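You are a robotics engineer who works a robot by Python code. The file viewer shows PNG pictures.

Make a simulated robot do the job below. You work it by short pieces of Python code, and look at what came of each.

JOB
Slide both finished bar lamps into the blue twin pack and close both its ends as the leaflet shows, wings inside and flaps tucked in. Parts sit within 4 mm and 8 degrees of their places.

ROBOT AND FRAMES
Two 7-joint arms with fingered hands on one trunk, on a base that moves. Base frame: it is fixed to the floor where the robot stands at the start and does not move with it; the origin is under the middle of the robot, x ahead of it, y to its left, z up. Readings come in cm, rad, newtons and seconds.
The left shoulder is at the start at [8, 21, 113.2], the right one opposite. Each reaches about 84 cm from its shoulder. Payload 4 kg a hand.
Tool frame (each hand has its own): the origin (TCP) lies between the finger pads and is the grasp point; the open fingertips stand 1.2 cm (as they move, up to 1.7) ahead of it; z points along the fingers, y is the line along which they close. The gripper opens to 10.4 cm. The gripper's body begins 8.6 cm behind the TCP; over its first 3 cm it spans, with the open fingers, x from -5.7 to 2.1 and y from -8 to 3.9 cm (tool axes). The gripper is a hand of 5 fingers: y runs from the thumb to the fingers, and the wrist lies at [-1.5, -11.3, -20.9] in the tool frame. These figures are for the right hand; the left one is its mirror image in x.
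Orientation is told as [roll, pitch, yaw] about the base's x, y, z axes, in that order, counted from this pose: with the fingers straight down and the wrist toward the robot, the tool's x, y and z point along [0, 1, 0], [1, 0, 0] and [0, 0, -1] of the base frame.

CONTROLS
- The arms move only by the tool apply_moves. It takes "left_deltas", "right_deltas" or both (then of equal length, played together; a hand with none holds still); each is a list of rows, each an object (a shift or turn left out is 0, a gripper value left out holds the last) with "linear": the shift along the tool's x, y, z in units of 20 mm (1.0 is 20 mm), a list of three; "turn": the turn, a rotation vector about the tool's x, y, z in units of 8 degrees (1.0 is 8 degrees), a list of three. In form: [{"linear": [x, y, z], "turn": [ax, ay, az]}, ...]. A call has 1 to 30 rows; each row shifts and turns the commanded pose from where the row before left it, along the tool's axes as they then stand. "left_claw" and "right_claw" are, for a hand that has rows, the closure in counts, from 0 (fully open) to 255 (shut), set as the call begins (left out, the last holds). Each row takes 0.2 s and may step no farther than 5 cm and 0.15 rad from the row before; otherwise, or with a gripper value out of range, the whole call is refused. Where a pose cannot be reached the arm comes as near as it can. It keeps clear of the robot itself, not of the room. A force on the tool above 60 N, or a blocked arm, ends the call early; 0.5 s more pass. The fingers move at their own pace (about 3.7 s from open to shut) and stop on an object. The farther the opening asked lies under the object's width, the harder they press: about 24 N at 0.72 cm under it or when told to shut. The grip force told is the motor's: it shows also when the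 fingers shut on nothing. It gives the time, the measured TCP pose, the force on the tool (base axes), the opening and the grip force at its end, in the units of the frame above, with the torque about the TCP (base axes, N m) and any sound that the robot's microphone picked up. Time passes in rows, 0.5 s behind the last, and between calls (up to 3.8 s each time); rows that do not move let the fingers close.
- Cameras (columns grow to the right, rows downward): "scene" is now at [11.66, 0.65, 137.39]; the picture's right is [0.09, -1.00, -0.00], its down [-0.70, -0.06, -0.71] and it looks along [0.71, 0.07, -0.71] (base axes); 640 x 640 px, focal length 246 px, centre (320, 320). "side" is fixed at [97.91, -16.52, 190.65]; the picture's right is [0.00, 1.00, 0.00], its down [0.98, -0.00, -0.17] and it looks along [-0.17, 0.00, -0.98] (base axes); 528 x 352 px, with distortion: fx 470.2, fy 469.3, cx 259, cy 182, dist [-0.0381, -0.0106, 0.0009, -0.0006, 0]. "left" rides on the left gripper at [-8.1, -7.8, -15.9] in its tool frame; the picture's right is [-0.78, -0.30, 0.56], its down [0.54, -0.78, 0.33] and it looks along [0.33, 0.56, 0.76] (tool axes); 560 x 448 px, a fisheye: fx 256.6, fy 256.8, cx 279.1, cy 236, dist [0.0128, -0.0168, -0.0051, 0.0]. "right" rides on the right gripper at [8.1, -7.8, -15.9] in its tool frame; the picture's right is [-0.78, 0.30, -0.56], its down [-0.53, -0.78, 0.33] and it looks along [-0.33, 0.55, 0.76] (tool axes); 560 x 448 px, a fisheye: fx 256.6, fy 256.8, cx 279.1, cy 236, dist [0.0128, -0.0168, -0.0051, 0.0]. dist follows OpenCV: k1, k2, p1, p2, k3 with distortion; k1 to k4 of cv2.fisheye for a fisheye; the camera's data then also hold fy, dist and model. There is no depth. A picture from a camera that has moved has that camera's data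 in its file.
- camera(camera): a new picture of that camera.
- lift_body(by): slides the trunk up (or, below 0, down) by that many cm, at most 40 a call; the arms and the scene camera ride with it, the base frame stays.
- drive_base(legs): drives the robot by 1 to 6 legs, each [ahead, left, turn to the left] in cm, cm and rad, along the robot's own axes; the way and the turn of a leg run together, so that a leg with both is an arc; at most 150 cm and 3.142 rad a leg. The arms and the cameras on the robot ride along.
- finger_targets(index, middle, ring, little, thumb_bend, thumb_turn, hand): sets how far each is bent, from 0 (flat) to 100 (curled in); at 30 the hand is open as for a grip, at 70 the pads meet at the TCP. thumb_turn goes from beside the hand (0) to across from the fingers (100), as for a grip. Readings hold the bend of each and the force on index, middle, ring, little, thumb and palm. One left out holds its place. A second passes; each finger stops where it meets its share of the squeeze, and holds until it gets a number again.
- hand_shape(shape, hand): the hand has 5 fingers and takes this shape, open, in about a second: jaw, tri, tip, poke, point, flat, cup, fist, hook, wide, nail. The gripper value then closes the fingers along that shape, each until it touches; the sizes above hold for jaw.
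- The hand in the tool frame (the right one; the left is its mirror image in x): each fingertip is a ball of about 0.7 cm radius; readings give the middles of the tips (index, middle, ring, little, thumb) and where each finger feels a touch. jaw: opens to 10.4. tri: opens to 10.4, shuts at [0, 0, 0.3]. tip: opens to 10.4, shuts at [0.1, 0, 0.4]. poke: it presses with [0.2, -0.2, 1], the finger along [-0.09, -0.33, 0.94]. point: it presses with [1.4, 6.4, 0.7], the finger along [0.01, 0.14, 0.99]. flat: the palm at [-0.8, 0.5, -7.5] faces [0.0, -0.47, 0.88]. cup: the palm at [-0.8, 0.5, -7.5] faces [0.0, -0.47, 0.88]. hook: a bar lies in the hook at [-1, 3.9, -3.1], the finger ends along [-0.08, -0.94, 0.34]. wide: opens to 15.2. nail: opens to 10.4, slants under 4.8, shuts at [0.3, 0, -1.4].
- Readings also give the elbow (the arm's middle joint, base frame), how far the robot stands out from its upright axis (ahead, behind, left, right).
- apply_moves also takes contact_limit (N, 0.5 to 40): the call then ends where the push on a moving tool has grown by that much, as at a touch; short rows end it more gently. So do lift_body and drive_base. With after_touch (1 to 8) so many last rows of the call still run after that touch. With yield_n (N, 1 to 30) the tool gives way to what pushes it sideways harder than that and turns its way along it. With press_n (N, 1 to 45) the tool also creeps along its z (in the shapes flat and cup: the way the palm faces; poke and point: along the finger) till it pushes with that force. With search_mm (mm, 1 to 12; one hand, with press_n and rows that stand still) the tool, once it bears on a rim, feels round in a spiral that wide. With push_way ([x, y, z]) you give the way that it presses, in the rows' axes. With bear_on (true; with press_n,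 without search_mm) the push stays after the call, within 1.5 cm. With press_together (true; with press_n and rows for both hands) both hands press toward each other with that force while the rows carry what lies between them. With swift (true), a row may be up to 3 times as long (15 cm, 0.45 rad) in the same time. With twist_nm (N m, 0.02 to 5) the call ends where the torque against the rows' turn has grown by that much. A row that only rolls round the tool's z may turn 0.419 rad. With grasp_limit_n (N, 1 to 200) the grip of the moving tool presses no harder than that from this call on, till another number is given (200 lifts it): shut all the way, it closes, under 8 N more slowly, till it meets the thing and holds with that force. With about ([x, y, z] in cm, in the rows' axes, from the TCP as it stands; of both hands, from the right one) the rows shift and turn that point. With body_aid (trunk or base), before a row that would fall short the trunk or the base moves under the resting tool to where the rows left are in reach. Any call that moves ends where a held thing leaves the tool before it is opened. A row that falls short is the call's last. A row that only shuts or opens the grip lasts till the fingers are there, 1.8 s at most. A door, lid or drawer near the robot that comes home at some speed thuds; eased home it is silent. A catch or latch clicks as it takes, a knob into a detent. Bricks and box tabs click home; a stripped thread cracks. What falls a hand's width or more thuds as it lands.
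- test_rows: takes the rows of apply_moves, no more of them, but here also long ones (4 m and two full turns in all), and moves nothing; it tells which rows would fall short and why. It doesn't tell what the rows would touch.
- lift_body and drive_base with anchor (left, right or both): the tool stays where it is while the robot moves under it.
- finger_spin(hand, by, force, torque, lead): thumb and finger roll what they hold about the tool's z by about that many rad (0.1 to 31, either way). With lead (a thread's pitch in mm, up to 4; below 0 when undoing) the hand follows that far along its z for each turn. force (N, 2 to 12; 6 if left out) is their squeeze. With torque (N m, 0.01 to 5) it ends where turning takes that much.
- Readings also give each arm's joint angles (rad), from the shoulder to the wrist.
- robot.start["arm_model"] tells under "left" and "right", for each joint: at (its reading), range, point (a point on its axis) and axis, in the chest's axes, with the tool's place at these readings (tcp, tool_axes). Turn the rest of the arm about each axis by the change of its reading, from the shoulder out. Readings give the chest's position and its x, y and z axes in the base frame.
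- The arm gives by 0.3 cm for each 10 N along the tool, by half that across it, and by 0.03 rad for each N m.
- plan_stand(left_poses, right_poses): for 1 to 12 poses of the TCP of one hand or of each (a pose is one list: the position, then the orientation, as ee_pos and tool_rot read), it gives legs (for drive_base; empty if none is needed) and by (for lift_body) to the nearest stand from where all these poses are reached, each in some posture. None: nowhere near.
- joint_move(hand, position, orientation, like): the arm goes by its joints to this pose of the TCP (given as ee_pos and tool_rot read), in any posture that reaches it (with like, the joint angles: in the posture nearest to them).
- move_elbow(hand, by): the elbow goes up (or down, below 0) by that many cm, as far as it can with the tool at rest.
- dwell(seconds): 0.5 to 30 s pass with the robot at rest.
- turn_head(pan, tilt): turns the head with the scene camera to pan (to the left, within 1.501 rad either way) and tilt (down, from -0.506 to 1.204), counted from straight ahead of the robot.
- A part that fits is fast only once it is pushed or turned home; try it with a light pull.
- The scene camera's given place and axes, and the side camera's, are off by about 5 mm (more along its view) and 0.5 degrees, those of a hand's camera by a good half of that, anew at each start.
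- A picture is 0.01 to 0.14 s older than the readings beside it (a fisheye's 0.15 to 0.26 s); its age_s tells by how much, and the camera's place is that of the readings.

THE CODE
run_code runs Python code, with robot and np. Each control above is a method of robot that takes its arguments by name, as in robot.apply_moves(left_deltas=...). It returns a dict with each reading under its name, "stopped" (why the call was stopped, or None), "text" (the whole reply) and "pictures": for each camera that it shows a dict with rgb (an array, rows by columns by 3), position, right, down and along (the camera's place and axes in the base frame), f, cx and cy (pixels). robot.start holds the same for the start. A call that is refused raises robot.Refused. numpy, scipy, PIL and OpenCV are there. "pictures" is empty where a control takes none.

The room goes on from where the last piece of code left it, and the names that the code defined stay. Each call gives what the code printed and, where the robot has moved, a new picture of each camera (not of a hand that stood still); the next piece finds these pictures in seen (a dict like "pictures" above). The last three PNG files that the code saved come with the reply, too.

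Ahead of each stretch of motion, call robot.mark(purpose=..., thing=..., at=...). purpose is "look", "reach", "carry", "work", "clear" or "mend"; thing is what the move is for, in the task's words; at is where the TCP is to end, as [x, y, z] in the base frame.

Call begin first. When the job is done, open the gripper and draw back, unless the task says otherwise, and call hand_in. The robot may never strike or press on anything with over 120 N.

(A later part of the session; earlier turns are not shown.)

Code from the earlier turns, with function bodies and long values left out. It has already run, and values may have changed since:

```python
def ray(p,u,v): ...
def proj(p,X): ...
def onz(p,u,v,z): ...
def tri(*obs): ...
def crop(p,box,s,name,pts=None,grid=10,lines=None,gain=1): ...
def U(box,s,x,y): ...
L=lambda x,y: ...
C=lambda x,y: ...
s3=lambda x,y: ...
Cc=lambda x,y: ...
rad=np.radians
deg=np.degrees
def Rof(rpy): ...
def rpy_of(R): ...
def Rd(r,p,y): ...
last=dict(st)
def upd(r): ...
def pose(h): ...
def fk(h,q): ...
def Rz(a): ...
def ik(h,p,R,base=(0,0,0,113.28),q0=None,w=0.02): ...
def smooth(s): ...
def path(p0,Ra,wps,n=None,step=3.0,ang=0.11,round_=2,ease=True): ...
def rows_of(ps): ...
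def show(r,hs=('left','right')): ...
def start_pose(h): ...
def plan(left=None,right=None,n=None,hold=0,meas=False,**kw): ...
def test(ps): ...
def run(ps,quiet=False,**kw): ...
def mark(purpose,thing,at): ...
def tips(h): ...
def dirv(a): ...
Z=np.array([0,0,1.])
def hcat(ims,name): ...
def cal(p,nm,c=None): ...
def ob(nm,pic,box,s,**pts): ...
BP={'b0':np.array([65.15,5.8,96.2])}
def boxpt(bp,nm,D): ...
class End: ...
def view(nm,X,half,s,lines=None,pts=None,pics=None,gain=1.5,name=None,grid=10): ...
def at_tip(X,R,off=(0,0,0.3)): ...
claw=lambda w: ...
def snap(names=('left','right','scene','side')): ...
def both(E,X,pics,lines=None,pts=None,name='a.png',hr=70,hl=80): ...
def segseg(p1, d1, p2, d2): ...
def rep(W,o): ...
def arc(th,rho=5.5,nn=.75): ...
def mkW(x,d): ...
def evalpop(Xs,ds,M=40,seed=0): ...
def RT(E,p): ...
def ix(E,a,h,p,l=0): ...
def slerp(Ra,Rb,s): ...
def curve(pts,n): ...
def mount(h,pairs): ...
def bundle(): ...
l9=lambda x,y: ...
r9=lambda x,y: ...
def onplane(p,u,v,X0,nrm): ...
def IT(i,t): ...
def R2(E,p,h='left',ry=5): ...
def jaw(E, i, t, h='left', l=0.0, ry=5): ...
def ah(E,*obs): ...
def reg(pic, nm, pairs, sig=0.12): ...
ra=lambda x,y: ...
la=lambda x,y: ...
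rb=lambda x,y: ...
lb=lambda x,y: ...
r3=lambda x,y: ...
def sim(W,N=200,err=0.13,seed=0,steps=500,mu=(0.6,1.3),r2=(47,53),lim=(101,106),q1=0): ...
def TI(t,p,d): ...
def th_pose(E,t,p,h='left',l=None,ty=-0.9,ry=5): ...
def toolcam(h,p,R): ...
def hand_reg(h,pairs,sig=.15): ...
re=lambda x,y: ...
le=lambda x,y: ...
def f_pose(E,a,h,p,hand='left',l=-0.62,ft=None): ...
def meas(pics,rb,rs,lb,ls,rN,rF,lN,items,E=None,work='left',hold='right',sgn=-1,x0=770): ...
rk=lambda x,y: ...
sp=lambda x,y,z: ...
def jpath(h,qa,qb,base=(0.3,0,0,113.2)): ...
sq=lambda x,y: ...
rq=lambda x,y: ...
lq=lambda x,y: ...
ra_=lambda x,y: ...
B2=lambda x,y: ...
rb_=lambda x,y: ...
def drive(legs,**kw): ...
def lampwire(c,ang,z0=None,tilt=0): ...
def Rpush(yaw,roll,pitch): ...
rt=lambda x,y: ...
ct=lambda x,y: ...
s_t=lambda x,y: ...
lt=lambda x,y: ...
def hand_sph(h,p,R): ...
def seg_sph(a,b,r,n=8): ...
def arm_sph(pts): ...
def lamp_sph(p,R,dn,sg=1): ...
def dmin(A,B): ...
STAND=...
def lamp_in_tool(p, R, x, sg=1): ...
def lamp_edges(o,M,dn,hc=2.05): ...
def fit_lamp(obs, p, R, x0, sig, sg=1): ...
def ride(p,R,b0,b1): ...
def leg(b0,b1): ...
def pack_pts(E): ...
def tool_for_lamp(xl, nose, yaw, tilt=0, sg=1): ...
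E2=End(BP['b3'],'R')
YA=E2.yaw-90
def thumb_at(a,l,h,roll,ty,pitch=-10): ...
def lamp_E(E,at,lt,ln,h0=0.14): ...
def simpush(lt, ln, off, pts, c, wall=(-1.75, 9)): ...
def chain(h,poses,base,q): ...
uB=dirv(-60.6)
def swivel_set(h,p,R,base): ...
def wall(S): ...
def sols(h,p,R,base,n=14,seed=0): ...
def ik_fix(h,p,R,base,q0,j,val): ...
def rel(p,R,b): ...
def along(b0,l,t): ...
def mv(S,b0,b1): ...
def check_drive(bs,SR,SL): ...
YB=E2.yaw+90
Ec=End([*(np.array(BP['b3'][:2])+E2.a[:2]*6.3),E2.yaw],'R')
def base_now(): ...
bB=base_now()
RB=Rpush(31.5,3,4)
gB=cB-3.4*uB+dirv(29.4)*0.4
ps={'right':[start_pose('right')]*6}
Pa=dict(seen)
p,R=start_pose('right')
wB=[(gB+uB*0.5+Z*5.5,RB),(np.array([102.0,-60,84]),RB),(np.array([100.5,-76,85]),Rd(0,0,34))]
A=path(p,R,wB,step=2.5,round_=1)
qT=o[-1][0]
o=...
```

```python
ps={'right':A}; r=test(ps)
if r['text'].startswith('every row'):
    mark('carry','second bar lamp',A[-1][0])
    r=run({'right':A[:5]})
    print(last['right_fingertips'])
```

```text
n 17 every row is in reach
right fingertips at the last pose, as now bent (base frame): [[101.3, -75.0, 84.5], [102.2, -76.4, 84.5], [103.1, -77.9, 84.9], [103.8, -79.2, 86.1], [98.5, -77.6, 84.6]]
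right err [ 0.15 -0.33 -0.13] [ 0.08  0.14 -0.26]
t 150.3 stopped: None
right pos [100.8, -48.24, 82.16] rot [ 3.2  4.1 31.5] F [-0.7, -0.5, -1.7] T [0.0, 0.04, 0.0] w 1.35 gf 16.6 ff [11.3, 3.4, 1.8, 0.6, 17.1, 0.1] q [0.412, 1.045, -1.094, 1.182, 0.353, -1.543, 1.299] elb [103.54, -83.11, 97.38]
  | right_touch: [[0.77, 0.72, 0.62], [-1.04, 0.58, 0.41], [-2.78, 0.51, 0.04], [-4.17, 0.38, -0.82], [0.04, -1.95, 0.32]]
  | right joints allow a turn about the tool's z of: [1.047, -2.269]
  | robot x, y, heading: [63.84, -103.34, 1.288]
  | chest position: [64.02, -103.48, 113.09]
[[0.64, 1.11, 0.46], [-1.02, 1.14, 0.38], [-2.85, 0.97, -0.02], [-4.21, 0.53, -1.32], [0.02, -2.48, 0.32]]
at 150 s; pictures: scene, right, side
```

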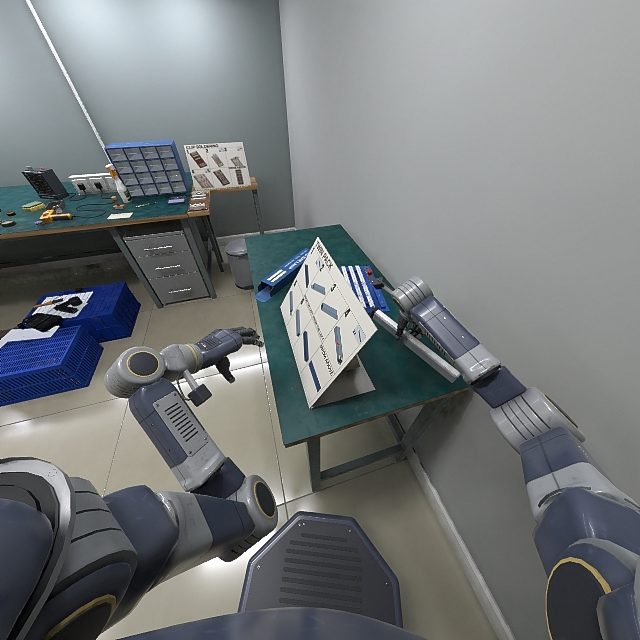

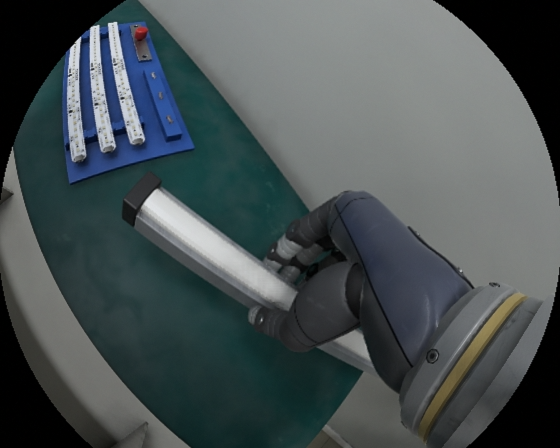

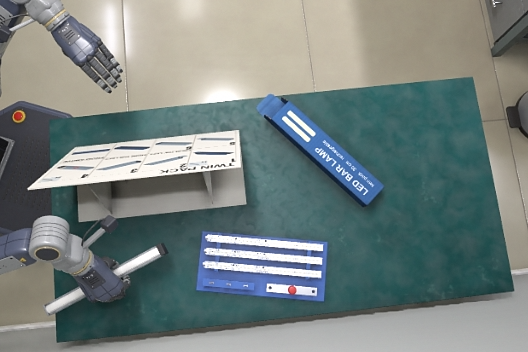

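```python
Pb=dict(seen)
p,R=pose('right')
xb=np.array([18.4,-0.7,-1.6,-2,3,-4.0]); o,M=lamp_in_tool(p,R,xb,-1); lw=lamp_edges(o,M,xb[0])
hcat([crop(cal(S['right'],'right'),(105,160,185,245),9,None,gain=2,lines=lw if S is Pb else None) for S in (Pa,Pb)],'a.png')
hcat([view('side',p+uB*3,(75,50),6,lines=lw,pics=Pb),view('scene',p+uB*8,(50,50),6,lines=lw,pics=Pb)],'b.png')
```

```text
side box (31, 232, 181, 332) s 6
scene box (377, 298, 477, 398) s 6
at 150 s; pictures: a.png, b.png
```

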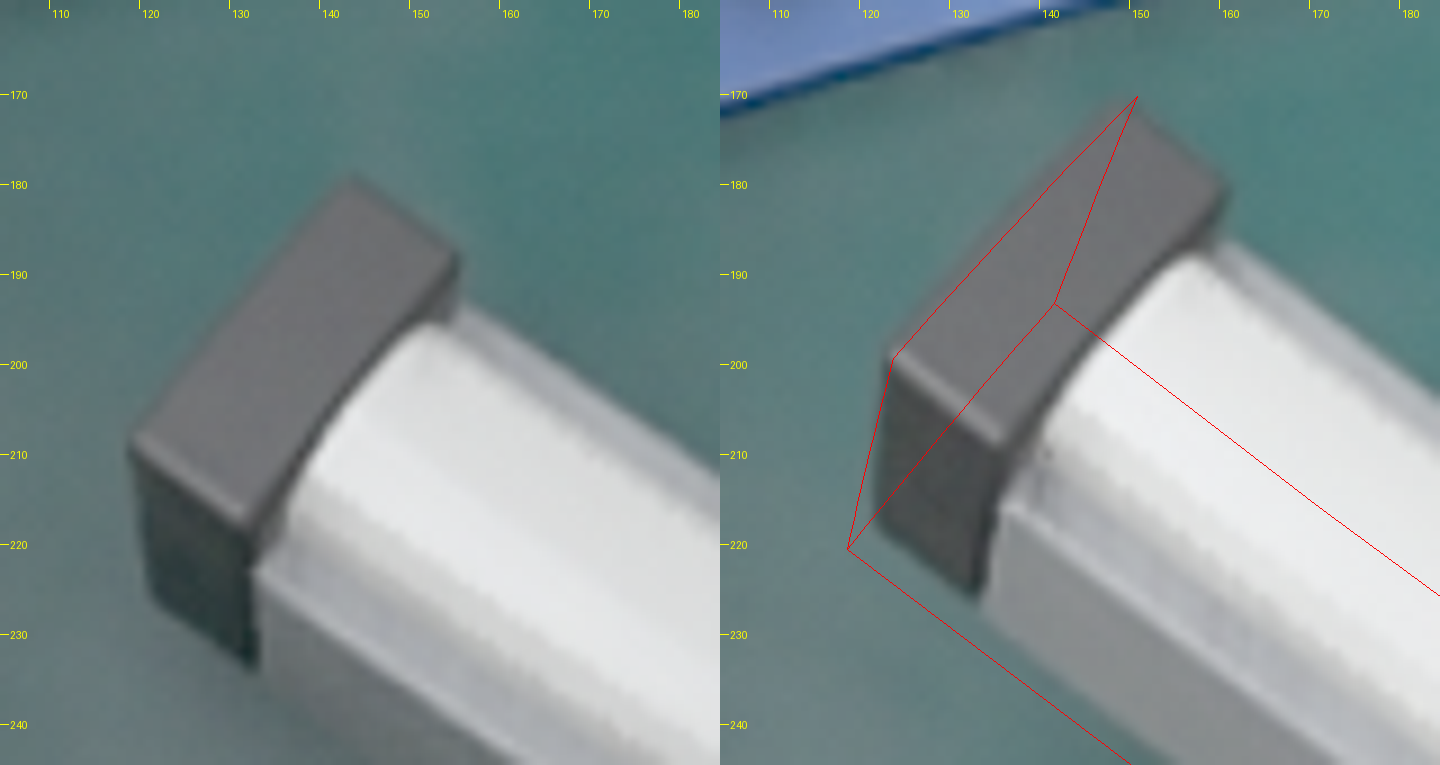

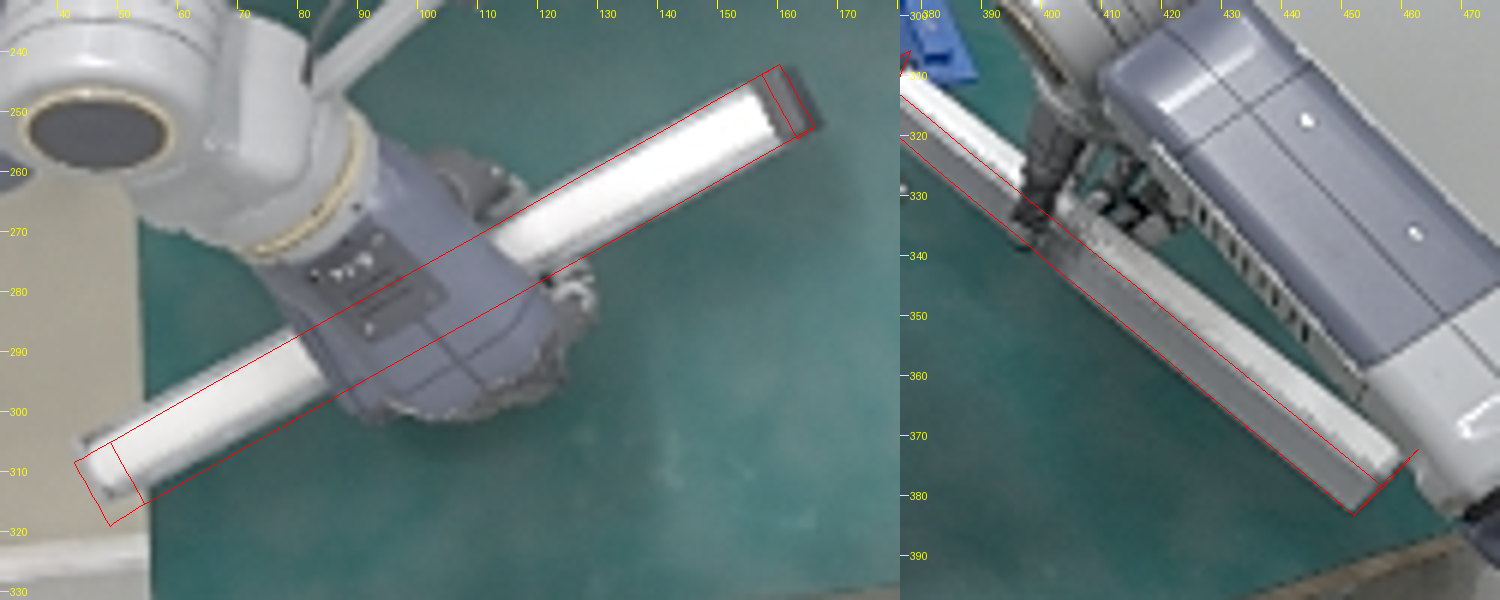

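```python
cr=toolcam('right',p,R)
x0,f=fit_lamp([(cr,(1,-1,1),(118.7,208.4)),(cr,(1,1,1),(143.7,178.4)),(cr,(1,-1,0),(121.4,226.4))],p,R,[18.4,-0.65,-1.65,-2,-3.2,4.1],[.3,.05,.05,3,.3,.5],-1); print(x0.round(2),f.round(1))
cs=cal(Pb['side'],'side'); cc=cal(Pb['scene'],'scene')
xb,f=fit_lamp([(cr,(1,-1,1),(122.9,198.4)),(cr,(1,1,1),(148.9,170.4)),(cr,(1,-1,0),(121.5,218.2)),(cc,(0,-1,0),(452,383)),(cs,(0,-1,1),(43.5,304.8)),(cs,(0,1,1),(48.8,315.2))],p,R,[x0[0]-.1,-0.6,-1.65,-2,3,4.1],[.15,.05,.05,9,9,4],-1); print(xb.round(2),f.round(1))
o,M=lamp_in_tool(p,R,xb,-1); print('nose z',(o+M[:,0]*xb[0])[2])
RB2=Rpush(33,-2.5,3)
wB=[(np.array([102.5,-60,84]),slerp(RB,RB2,.5)),(np.array([100.5,-77,85]),RB2)]
A=path(*start_pose('right'),wB,step=2.8,round_=1); o=chain('right',A,(*bB,113.1),None)
print([(round(dmin(np.r_[hand_sph('right',*a),arm_sph(k[2])],STAND),1),round(wall(np.r_[hand_sph('right',*a),arm_sph(k[2]),lamp_sph(*a,18.5,-1)]),1)) for a,k in zip(A,o)][::2]); qT=o[-1][0]; print(qT.round(2))
SR=np.r_[hand_sph('right',*A[-1]),arm_sph(o[-1][2]),lamp_sph(*A[-1],18.5,-1)]; SL=np.r_[hand_sph('left',*pose('left')),[np.r_[last['left_elbow'],6.5]]]
bC=np.array([6,-13,0.0]); bM=np.array([26,-88,rad(38)])
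check_drive([bB,bM,bC],SR,SL)
```

```text
[18.59 -0.63 -1.65 -3.26 -3.32  3.9 ] [-0.9  1.   1.4  0.1 -0.7 -1.   0.6  0.3  0.  -0.4 -0.4 -0.4]
[18.42 -0.59 -1.76 -3.64  1.75  0.97] [-1.4  1.1  1.8 -1.5 -2.3 -1.2 -0.8  1.5 -3.1  1.8 -3.4  2.8 -0.5  0.2 -2.2 -0.2 -0.1 -0.8]
nose z 78.9638629016972
[(np.float64(4.5), np.float64(4.1)), (np.float64(4.6), np.float64(3.9)), (np.float64(5.4), np.float64(3.6)), (np.float64(5.0), np.float64(3.9)), (np.float64(4.8), np.float64(5.1)), (np.float64(7.5), np.float64(6.2)), (np.float64(10.4), np.float64(7.0))]
[ 1.35  0.71 -1.61  2.32  0.19 -1.99  1.18]
leg [-8.66 40.58 -0.62]
   [  63.83 -103.33    1.29] leg 37.9 R 10.4 L 14.9 wall 7.0
   [  58.68 -102.75    1.21] leg 38.4 R 10.9 L 15.9 wall 11.6
   [  53.59 -101.77    1.13] leg 39.1 R 11.9 L 16.8 wall 16.5
   [  48.59 -100.4     1.05] leg 40.1 R 13.2 L 17.6 wall 20.9
   [ 43.71 -98.64   0.98] leg 41.3 R 12.7 L 18.3 wall 24.9
   [ 38.98 -96.51   0.9 ] leg 42.7 R 12.4 L 18.9 wall 29.0
   [ 34.44 -94.01   0.82] leg 44.4 R 12.3 L 19.4 wall 33.2
   [ 30.1  -91.17   0.74] leg 46.2 R 12.4 L 19.8 wall 37.1
   [ 26.   -88.     0.66] leg 48.1 R 12.9 L 20.2 wall 41.1
leg [ 5.61 78.86 -0.66]
   [ 26.   -88.     0.66] leg 48.1 R 12.9 L 20.2 wall 41.1
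   [ 20.83 -79.58   0.58] leg 49.7 R 9.6 L 20.8 wall 46.0
   [ 16.37 -70.76   0.5 ] leg 52.5 R 8.6 L 20.9 wall 50.4
   [ 12.66 -61.61   0.41] leg 56.1 R 10.3 L 20.6 wall 54.1
   [  9.72 -52.17   0.33] leg 60.4 R 12.6 L 21.2 wall 56.7
   [  7.58 -42.53   0.25] leg 65.3 R 14.4 L 22.6 wall 58.8
   [  6.23 -32.74   0.17] leg 70.5 R 15.8 L 25.1 wall 60.4
   [  5.71 -22.88   0.08] leg 76.1 R 16.7 L 28.4 wall 61.4
   [  6. -13.   0.] leg 81.8 R 17.2 L 32.3 wall 62.0
at 150 s; pictures: none, as the robot has not moved
```

```python
RB2=Rpush(33,-2.5,-2)
wB=[(np.array([102.7,-60,83.5]),slerp(RB,RB2,.3)),(np.array([102,-77.5,84]),RB2)]
ps=plan(right=wB,step=2.8,round_=1); r=test(ps); o=chain('right',ps['right'],(*bB,113.1),None)
cl_=np.array([(dmin(np.r_[hand_sph('right',*a),arm_sph(k[2])],STAND),wall(np.r_[hand_sph('right',*a),arm_sph(k[2]),lamp_sph(*a,18.5,-1)])) for a,k in zip(ps['right'],o)]); print(cl_.min(0),o[-1][0].round(2))
if r['text'].startswith('every row') and cl_.min()>3.2:
    mark('carry','second bar lamp',ride(*wB[-1],bB,bC)[0])
    r=run(ps)
    if not r['stopped'] and last['right_finger_force']>12 and last['right_gripper_width']>1:
        bM=np.array([25,-89,rad(38)])
        drive([leg(base_now(),bM),leg(bM,bC)])
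```

```text
n 13 every row is in reach
right fingertips at the last pose, as now bent (base frame): [[102.7, -76.1, 83.6], [103.7, -77.5, 83.7], [104.6, -79.1, 84.2], [104.9, -80.4, 85.5], [100.1, -78.6, 83.6]]
[4.52 3.42] [ 1.51  0.75 -1.81  2.34  0.08 -1.86  1.21]
right err [ 0.2   0.05 -0.1 ] [ 0.1  -0.29  0.43]
t 153.4 stopped: None
right pos [102.2, -77.45, 83.9] rot [-2.6 -2.3 33.5] F [0.1, -0.8, -1.8] T [0.05, 0.04, 0.06] w 1.34 gf 17.2 ff [11.4, 4.1, 2.1, 0.7, 17.8, 0.0] q [1.501, 0.73, -1.791, 2.327, 0.07, -1.857, 1.185] elb [105.91, -107.98, 90.91]
  | right_touch: [[0.64, 0.71, 0.5], [-1.13, 0.59, 0.53], [-2.53, 0.53, 0.11], [-4.17, 0.51, -0.67], [0.06, -2.08, 0.3]]
  | right joints allow a turn about the tool's z of: [0.175, -4.712]
  | robot x, y, heading: [63.85, -103.34, 1.288]
  | chest position: [64.0, -103.6, 113.18]
t 160.0 stopped: None
left pos [49.68, 10.18, 88.03] rot [  0.2 -19.7 -29.5] F [0.0, 0.2, -0.4] T [-0.01, -0.01, -0.01] w 9.14 gf 0.1 ff [0.1, 0.0, 0.1, 0.0, 0.1, 0.0] q [-0.52, 0.377, 1.154, 2.084, 0.571, -1.772, -0.955] elb [20.8, 2.07, 85.23]
right pos [41.03, -41.85, 84.01] rot [ -2.6  -2.2 -40. ] F [-0.2, -0.3, -1.6] T [0.05, -0.03, 0.0] w 1.37 gf 16.9 ff [12.5, 3.6, 1.0, 0.0, 17.4, 0.0] q [1.501, 0.73, -1.785, 2.328, 0.073, -1.857, 1.183] elb [12.86, -53.75, 91.19]
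  | right_touch: [[0.5, 0.73, 0.36], [-1.04, 0.65, 0.44], [-2.65, 0.36, 0.15], -, [0.02, -2.1, 0.34]]
  | robot x, y, heading: [4.7, -12.62, 0.012]
  | chest position: [4.99, -12.76, 113.05]
at 160 s; pictures: scene, right, left, side
```

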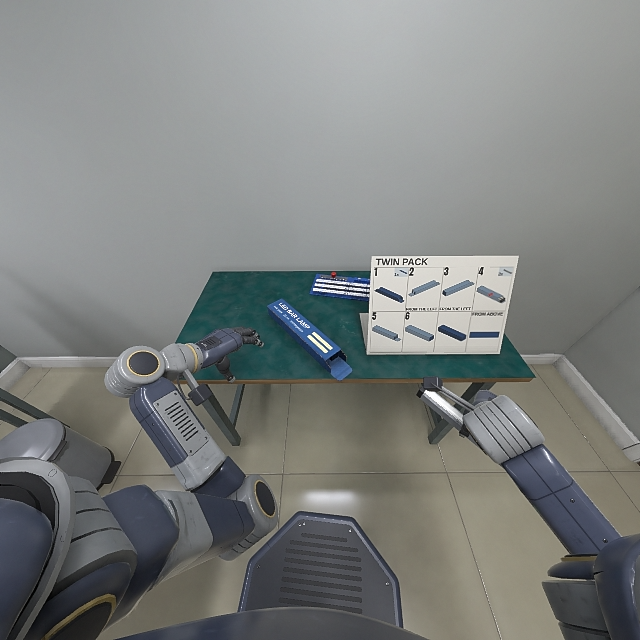

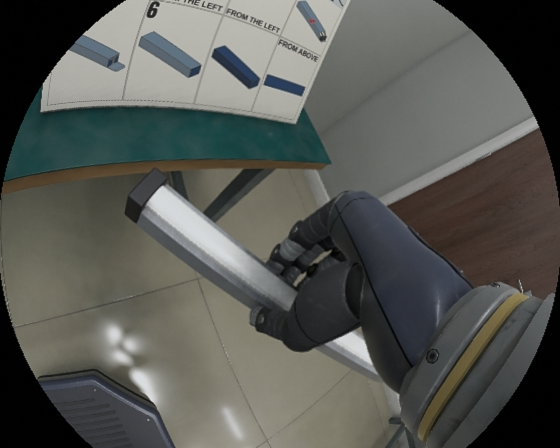

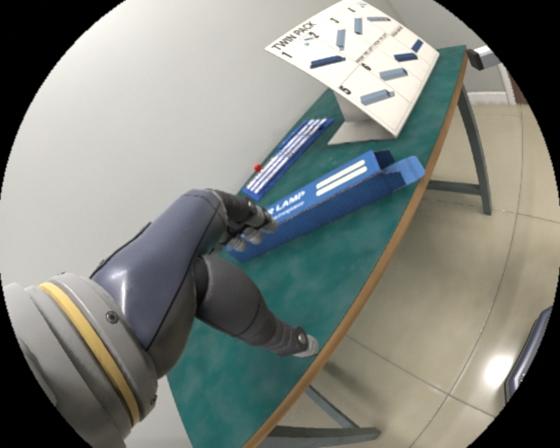

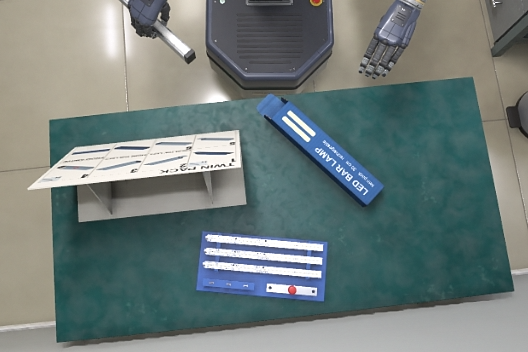

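```python
Pc=dict(seen); bC=base_now()
BP['b4']=np.array([71.12,0.17,46.3]); E2=End(BP['b4'],'R'); YA=E2.yaw-90; YB=E2.yaw+90; PK=pack_pts(E2)
p,R=pose('right'); xb=np.array([18.4,-0.65,-1.72,-4.5,4,2.0]); o,M=lamp_in_tool(p,R,xb,-1); lw=lamp_edges(o,M,xb[0])
hcat([crop(cal(Pc['right'],'right'),(105,155,185,240),9,None,gain=2,lines=lw),view('side',E2(-13,0,2),70,6,lines=E2.wire(),pics=Pc)],'a.png')
pl,Rl=pose('left'); RI=Rd(0,0,YA-1.2)
tp=tool_for_lamp(xb,E2(6.5,1.4,1.6),E2.yaw,1.0); Rf=tp[1]; print(E2.inv(tp[0]),deg(rpy_of(Rf)))
wr=[(np.array([42.5,-38,84]),Rz(rad(-100))@Rf),(tp[0]+[0,-1.5,3],Rz(rad(-18))@Rf),tp]
wl=[(E2(-15,2,10.5),RI),(E2(-15,0,7),RI)]
ps=plan(left=wl,right=wr,n=27); r=test(ps)
o=chain('right',ps['right'],(*bC,113.1),None)
c=np.array([[dmin(lamp_sph(p,R,18.5,-1),PK),dmin(np.r_[hand_sph('right',p,R),lamp_sph(p,R,18.5,-1)],hand_sph('left',*l)),dmin(np.r_[hand_sph('right',p,R),lamp_sph(p,R,18.5,-1),arm_sph(k[2])],STAND),dmin(lamp_sph(p,R,18.5,-1),arm_sph(k[2]))] for (p,R),l,k in zip(ps['right'],ps['left'],o)]); print(c.round(1).T)
print(max(np.linalg.norm(k['turn'])*rad(8) for k in rows_of(ps['right'])),o[-1][0].round(2))
```

```text
side box (246, 77, 386, 217) s 6
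[25.04  2.11  3.61] [  2.83  -2.23 -39.17]
n 27 every row is in reach
left fingertips at the last pose, as now bent (base frame): [[74.0, -4.5, 81.6], [75.2, -3.3, 81.6], [76.4, -2.1, 82.0], [77.4, -1.0, 83.7], [66.8, 3.5, 81.7]]
right fingertips at the last pose, as now bent (base frame): [[42.5, -28.2, 78.2], [41.6, -29.4, 78.1], [40.4, -30.6, 78.3], [39.1, -31.4, 79.6], [39.5, -26.3, 78.1]]
[[19.  19.  19.1 19.4 19.9 20.5 21.4 22.3 23.4 24.5 25.5 26.  25.8 24.9 24.5 24.2 23.  21.2 18.9 16.7 14.7 12.9 11.5 10.3  9.4  8.6  7.8  7.2]
 [34.  33.6 33.2 31.8 30.5 29.2 27.9 26.8 25.8 25.  24.5 24.2 24.2 24.2 22.9 20.8 19.2 18.4 18.3 18.8 19.7 19.2 18.8 18.6 18.8 19.2 19.8 20.4]
 [17.3 16.7 16.1 15.5 15.  14.6 14.3 14.1 14.1 14.3 14.7 15.3 16.1 17.  16.8 15.6 14.7 13.9 13.3 13.  12.8 12.8 12.9 13.1 13.3 13.6 14.  14.5]
 [10.1  7.7  6.   8.1  8.8  9.1  8.9  8.6  8.1  7.6  7.3  7.2  7.4  8.1  8.1  8.6  9.2  9.9 10.7 11.4 11.9 12.3 12.6 12.8 12.4  9.5  9.3 10.3]]
0.15396491021556166 [-1.8  -0.25  1.08  2.14 -0.46 -1.85  1.29]
at 160 s; pictures: scene, side, a.png
```

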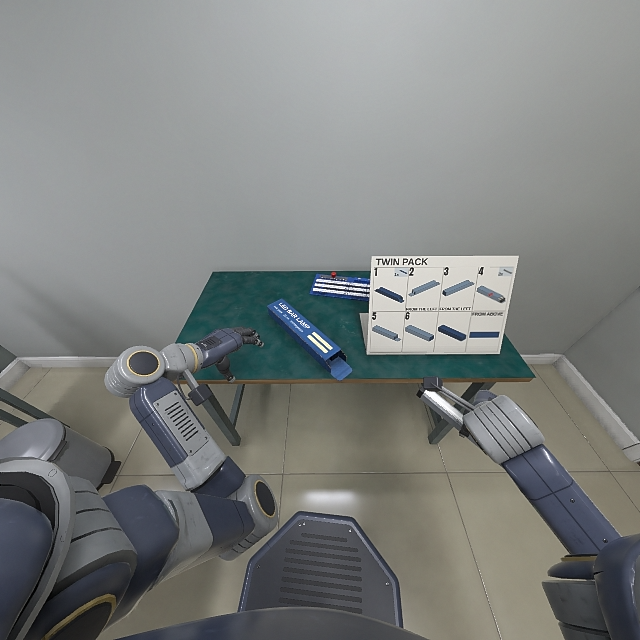

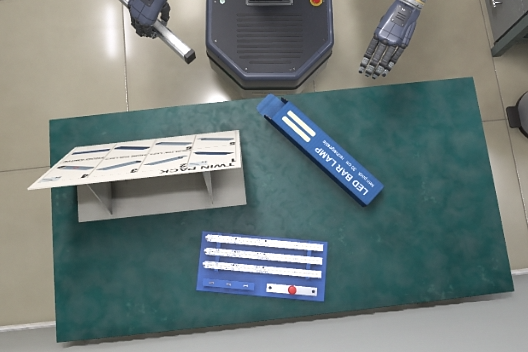

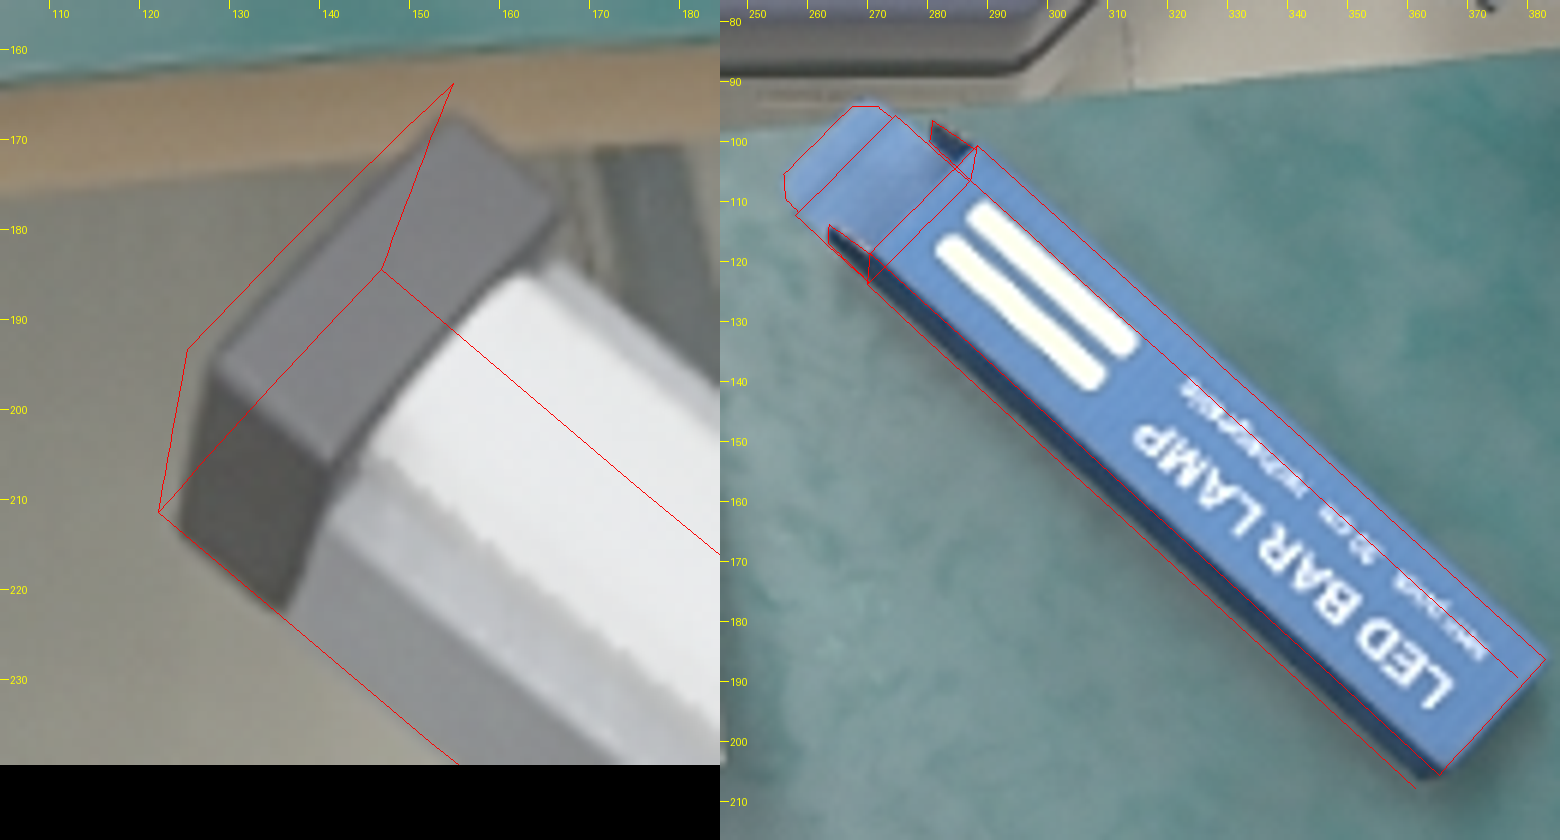

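```python
xb=np.array([18.5,-0.65,-1.72,-4.5,3.3,2.0])
tp=tool_for_lamp(xb,E2(6.5,1.4,1.8),E2.yaw,1.0,-1); Rf=tp[1]; print(E2.inv(tp[0]),deg(rpy_of(Rf)))
wr=[(np.array([42.5,-38,84]),Rz(rad(-100))@Rf),(tp[0]+[0,-1.5,2.5],Rz(rad(-18))@Rf),tp]
ps=plan(left=wl,right=wr,n=29); r=test(ps)
o=chain('right',ps['right'],(*bC,113.1),None)
c=np.array([[dmin(lamp_sph(p,R,18.5,-1),PK),dmin(np.r_[hand_sph('right',p,R),lamp_sph(p,R,18.5,-1)],hand_sph('left',*l)),dmin(np.r_[hand_sph('right',p,R),lamp_sph(p,R,18.5,-1),arm_sph(k[2])],STAND),dmin(lamp_sph(p,R,18.5,-1),arm_sph(k[2]))] for (p,R),l,k in zip(ps['right'],ps['left'],o)]); print(c.min(0))
mx=max(np.linalg.norm(k['turn'])*rad(8) for k in rows_of(ps['right'])); print(mx,o[-1][0].round(2))
yaws=np.unwrap([rpy_of(k[1])[2] for k in ps['right']]); print(deg(yaws[[0,-1]]))
if r['text'].startswith('every row') and c[:,0].min()>1 and c[:,1:].min()>4 and mx<0.149 and yaws[-1]>2:
    mark('carry','second bar lamp',tp[0])
    run(ps)
```

```text
[25.12  2.11  3.82] [ -2.14   2.17 140.83]
n 29 every row is in reach
left fingertips at the last pose, as now bent (base frame): [[74.0, -4.5, 81.6], [75.2, -3.3, 81.7], [76.4, -2.1, 82.1], [77.4, -1.0, 83.8], [66.8, 3.5, 81.7]]
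right fingertips at the last pose, as now bent (base frame): [[40.3, -27.5, 78.3], [41.2, -26.3, 78.3], [42.4, -25.1, 78.7], [43.6, -24.3, 80.2], [43.3, -29.5, 78.5]]
[ 2.81 19.77  6.93 10.08]
0.13063925553962227 [ 0.88  1.18 -1.67  1.59  1.78 -1.54 -1.74]
[-39.99 140.83]
left err [0.08 0.06 0.26] [-0.08 -0.16  0.09]
right err [-0.05  0.07 -0.01] [-0.04 -0.12  0.11]
t 166.4 stopped: None
left pos [70.73, -0.26, 82.2] rot [  0.1  -0.2 -44.8] F [0.1, 0.7, -0.1] T [0.02, -0.01, 0.02] w 9.14 gf 0.0 ff [0.0, 0.0, 0.0, 0.0, 0.1, 0.0] q [-0.283, 0.988, 0.646, 0.932, 0.009, -1.426, -1.009] elb [35.38, 0.79, 95.18]
right pos [41.36, -27.8, 78.75] rot [ -2.2   2.3 140.9] F [0.2, 0.6, -0.6] T [-0.02, 0.03, -0.01] w 1.32 gf 16.6 ff [12.3, 2.7, 3.4, 0.2, 18.4, 0.0] q [0.878, 1.213, -1.698, 1.606, 1.812, -1.511, -1.744] elb [29.62, -56.25, 102.88]
  | right_touch: [[0.68, 0.75, 0.37], [-1.12, 0.59, 0.46], [-2.73, 0.5, 0.2], -, [-0.14, -2.1, 0.33]]
  | left joints allow a turn about the tool's z of: [0.698, -2.269]
  | right joints allow a turn about the tool's z of: [4.712, -2.094]
  | robot x, y, heading: [4.7, -12.62, 0.012]
  | chest position: [5.13, -12.74, 113.12]
at 166 s; pictures: scene, right, left, side
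```

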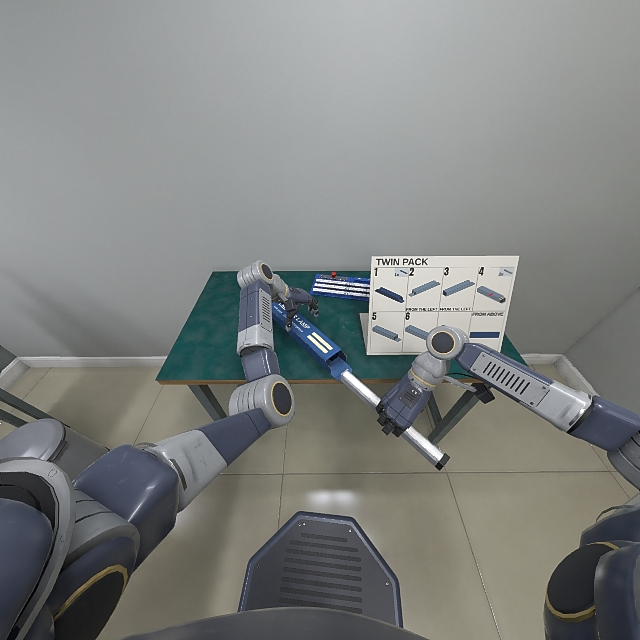

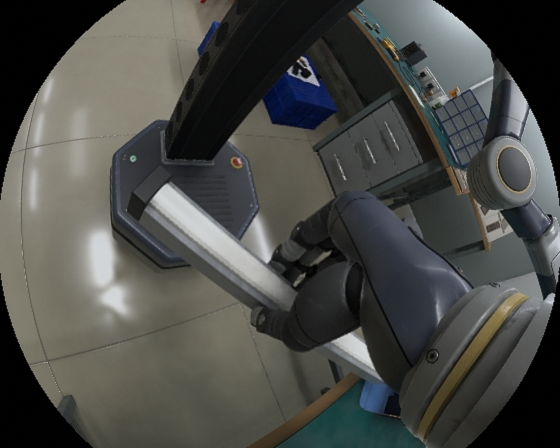

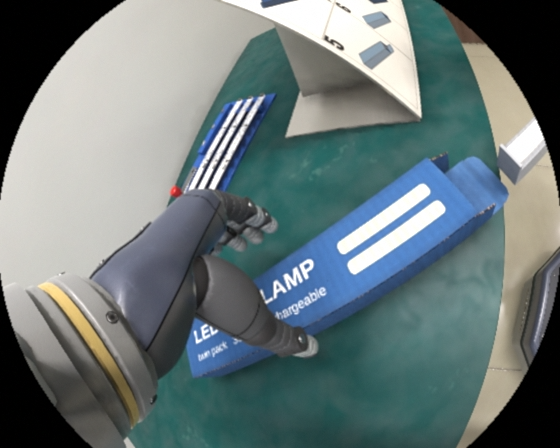

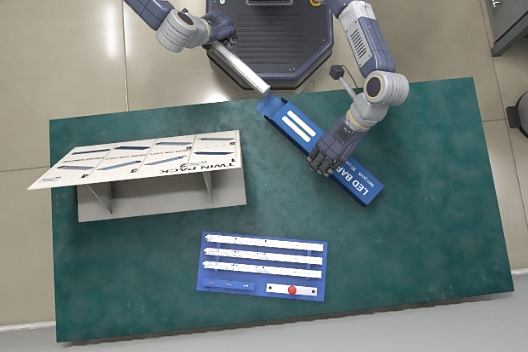

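```python
Pd=dict(seen)
p,R=pose('right'); o,M=lamp_in_tool(p,R,xb,-1); lw=lamp_edges(o,M,xb[0])+E2.wire()
hcat([view('left',E2(3.5,0.5,2.5),(65,55),8,lines=lw,pics=Pd,gain=1.0),view('side',E2(4,1,2),30,12,lines=lw,pics=Pd,gain=1.0)],'a.png')
hcat([view('scene',E2(15,1,2),(70,75),7,lines=lw,pics=Pd),crop(cal(Pd['right'],'right'),(105,155,185,240),9,None,gain=2,lines=lw)],'b.png')
view('left',E2(-14,0,2),(190,140),4,lines=lw,pics=Pd,name='c.png')
```

```text
left box (417, 122, 547, 232) s 8
side box (240, 69, 300, 129) s 12
scene box (298, 321, 438, 471) s 7
left box (132, 145, 512, 425) s 4
at 166 s; pictures: a.png, b.png, c.png
```

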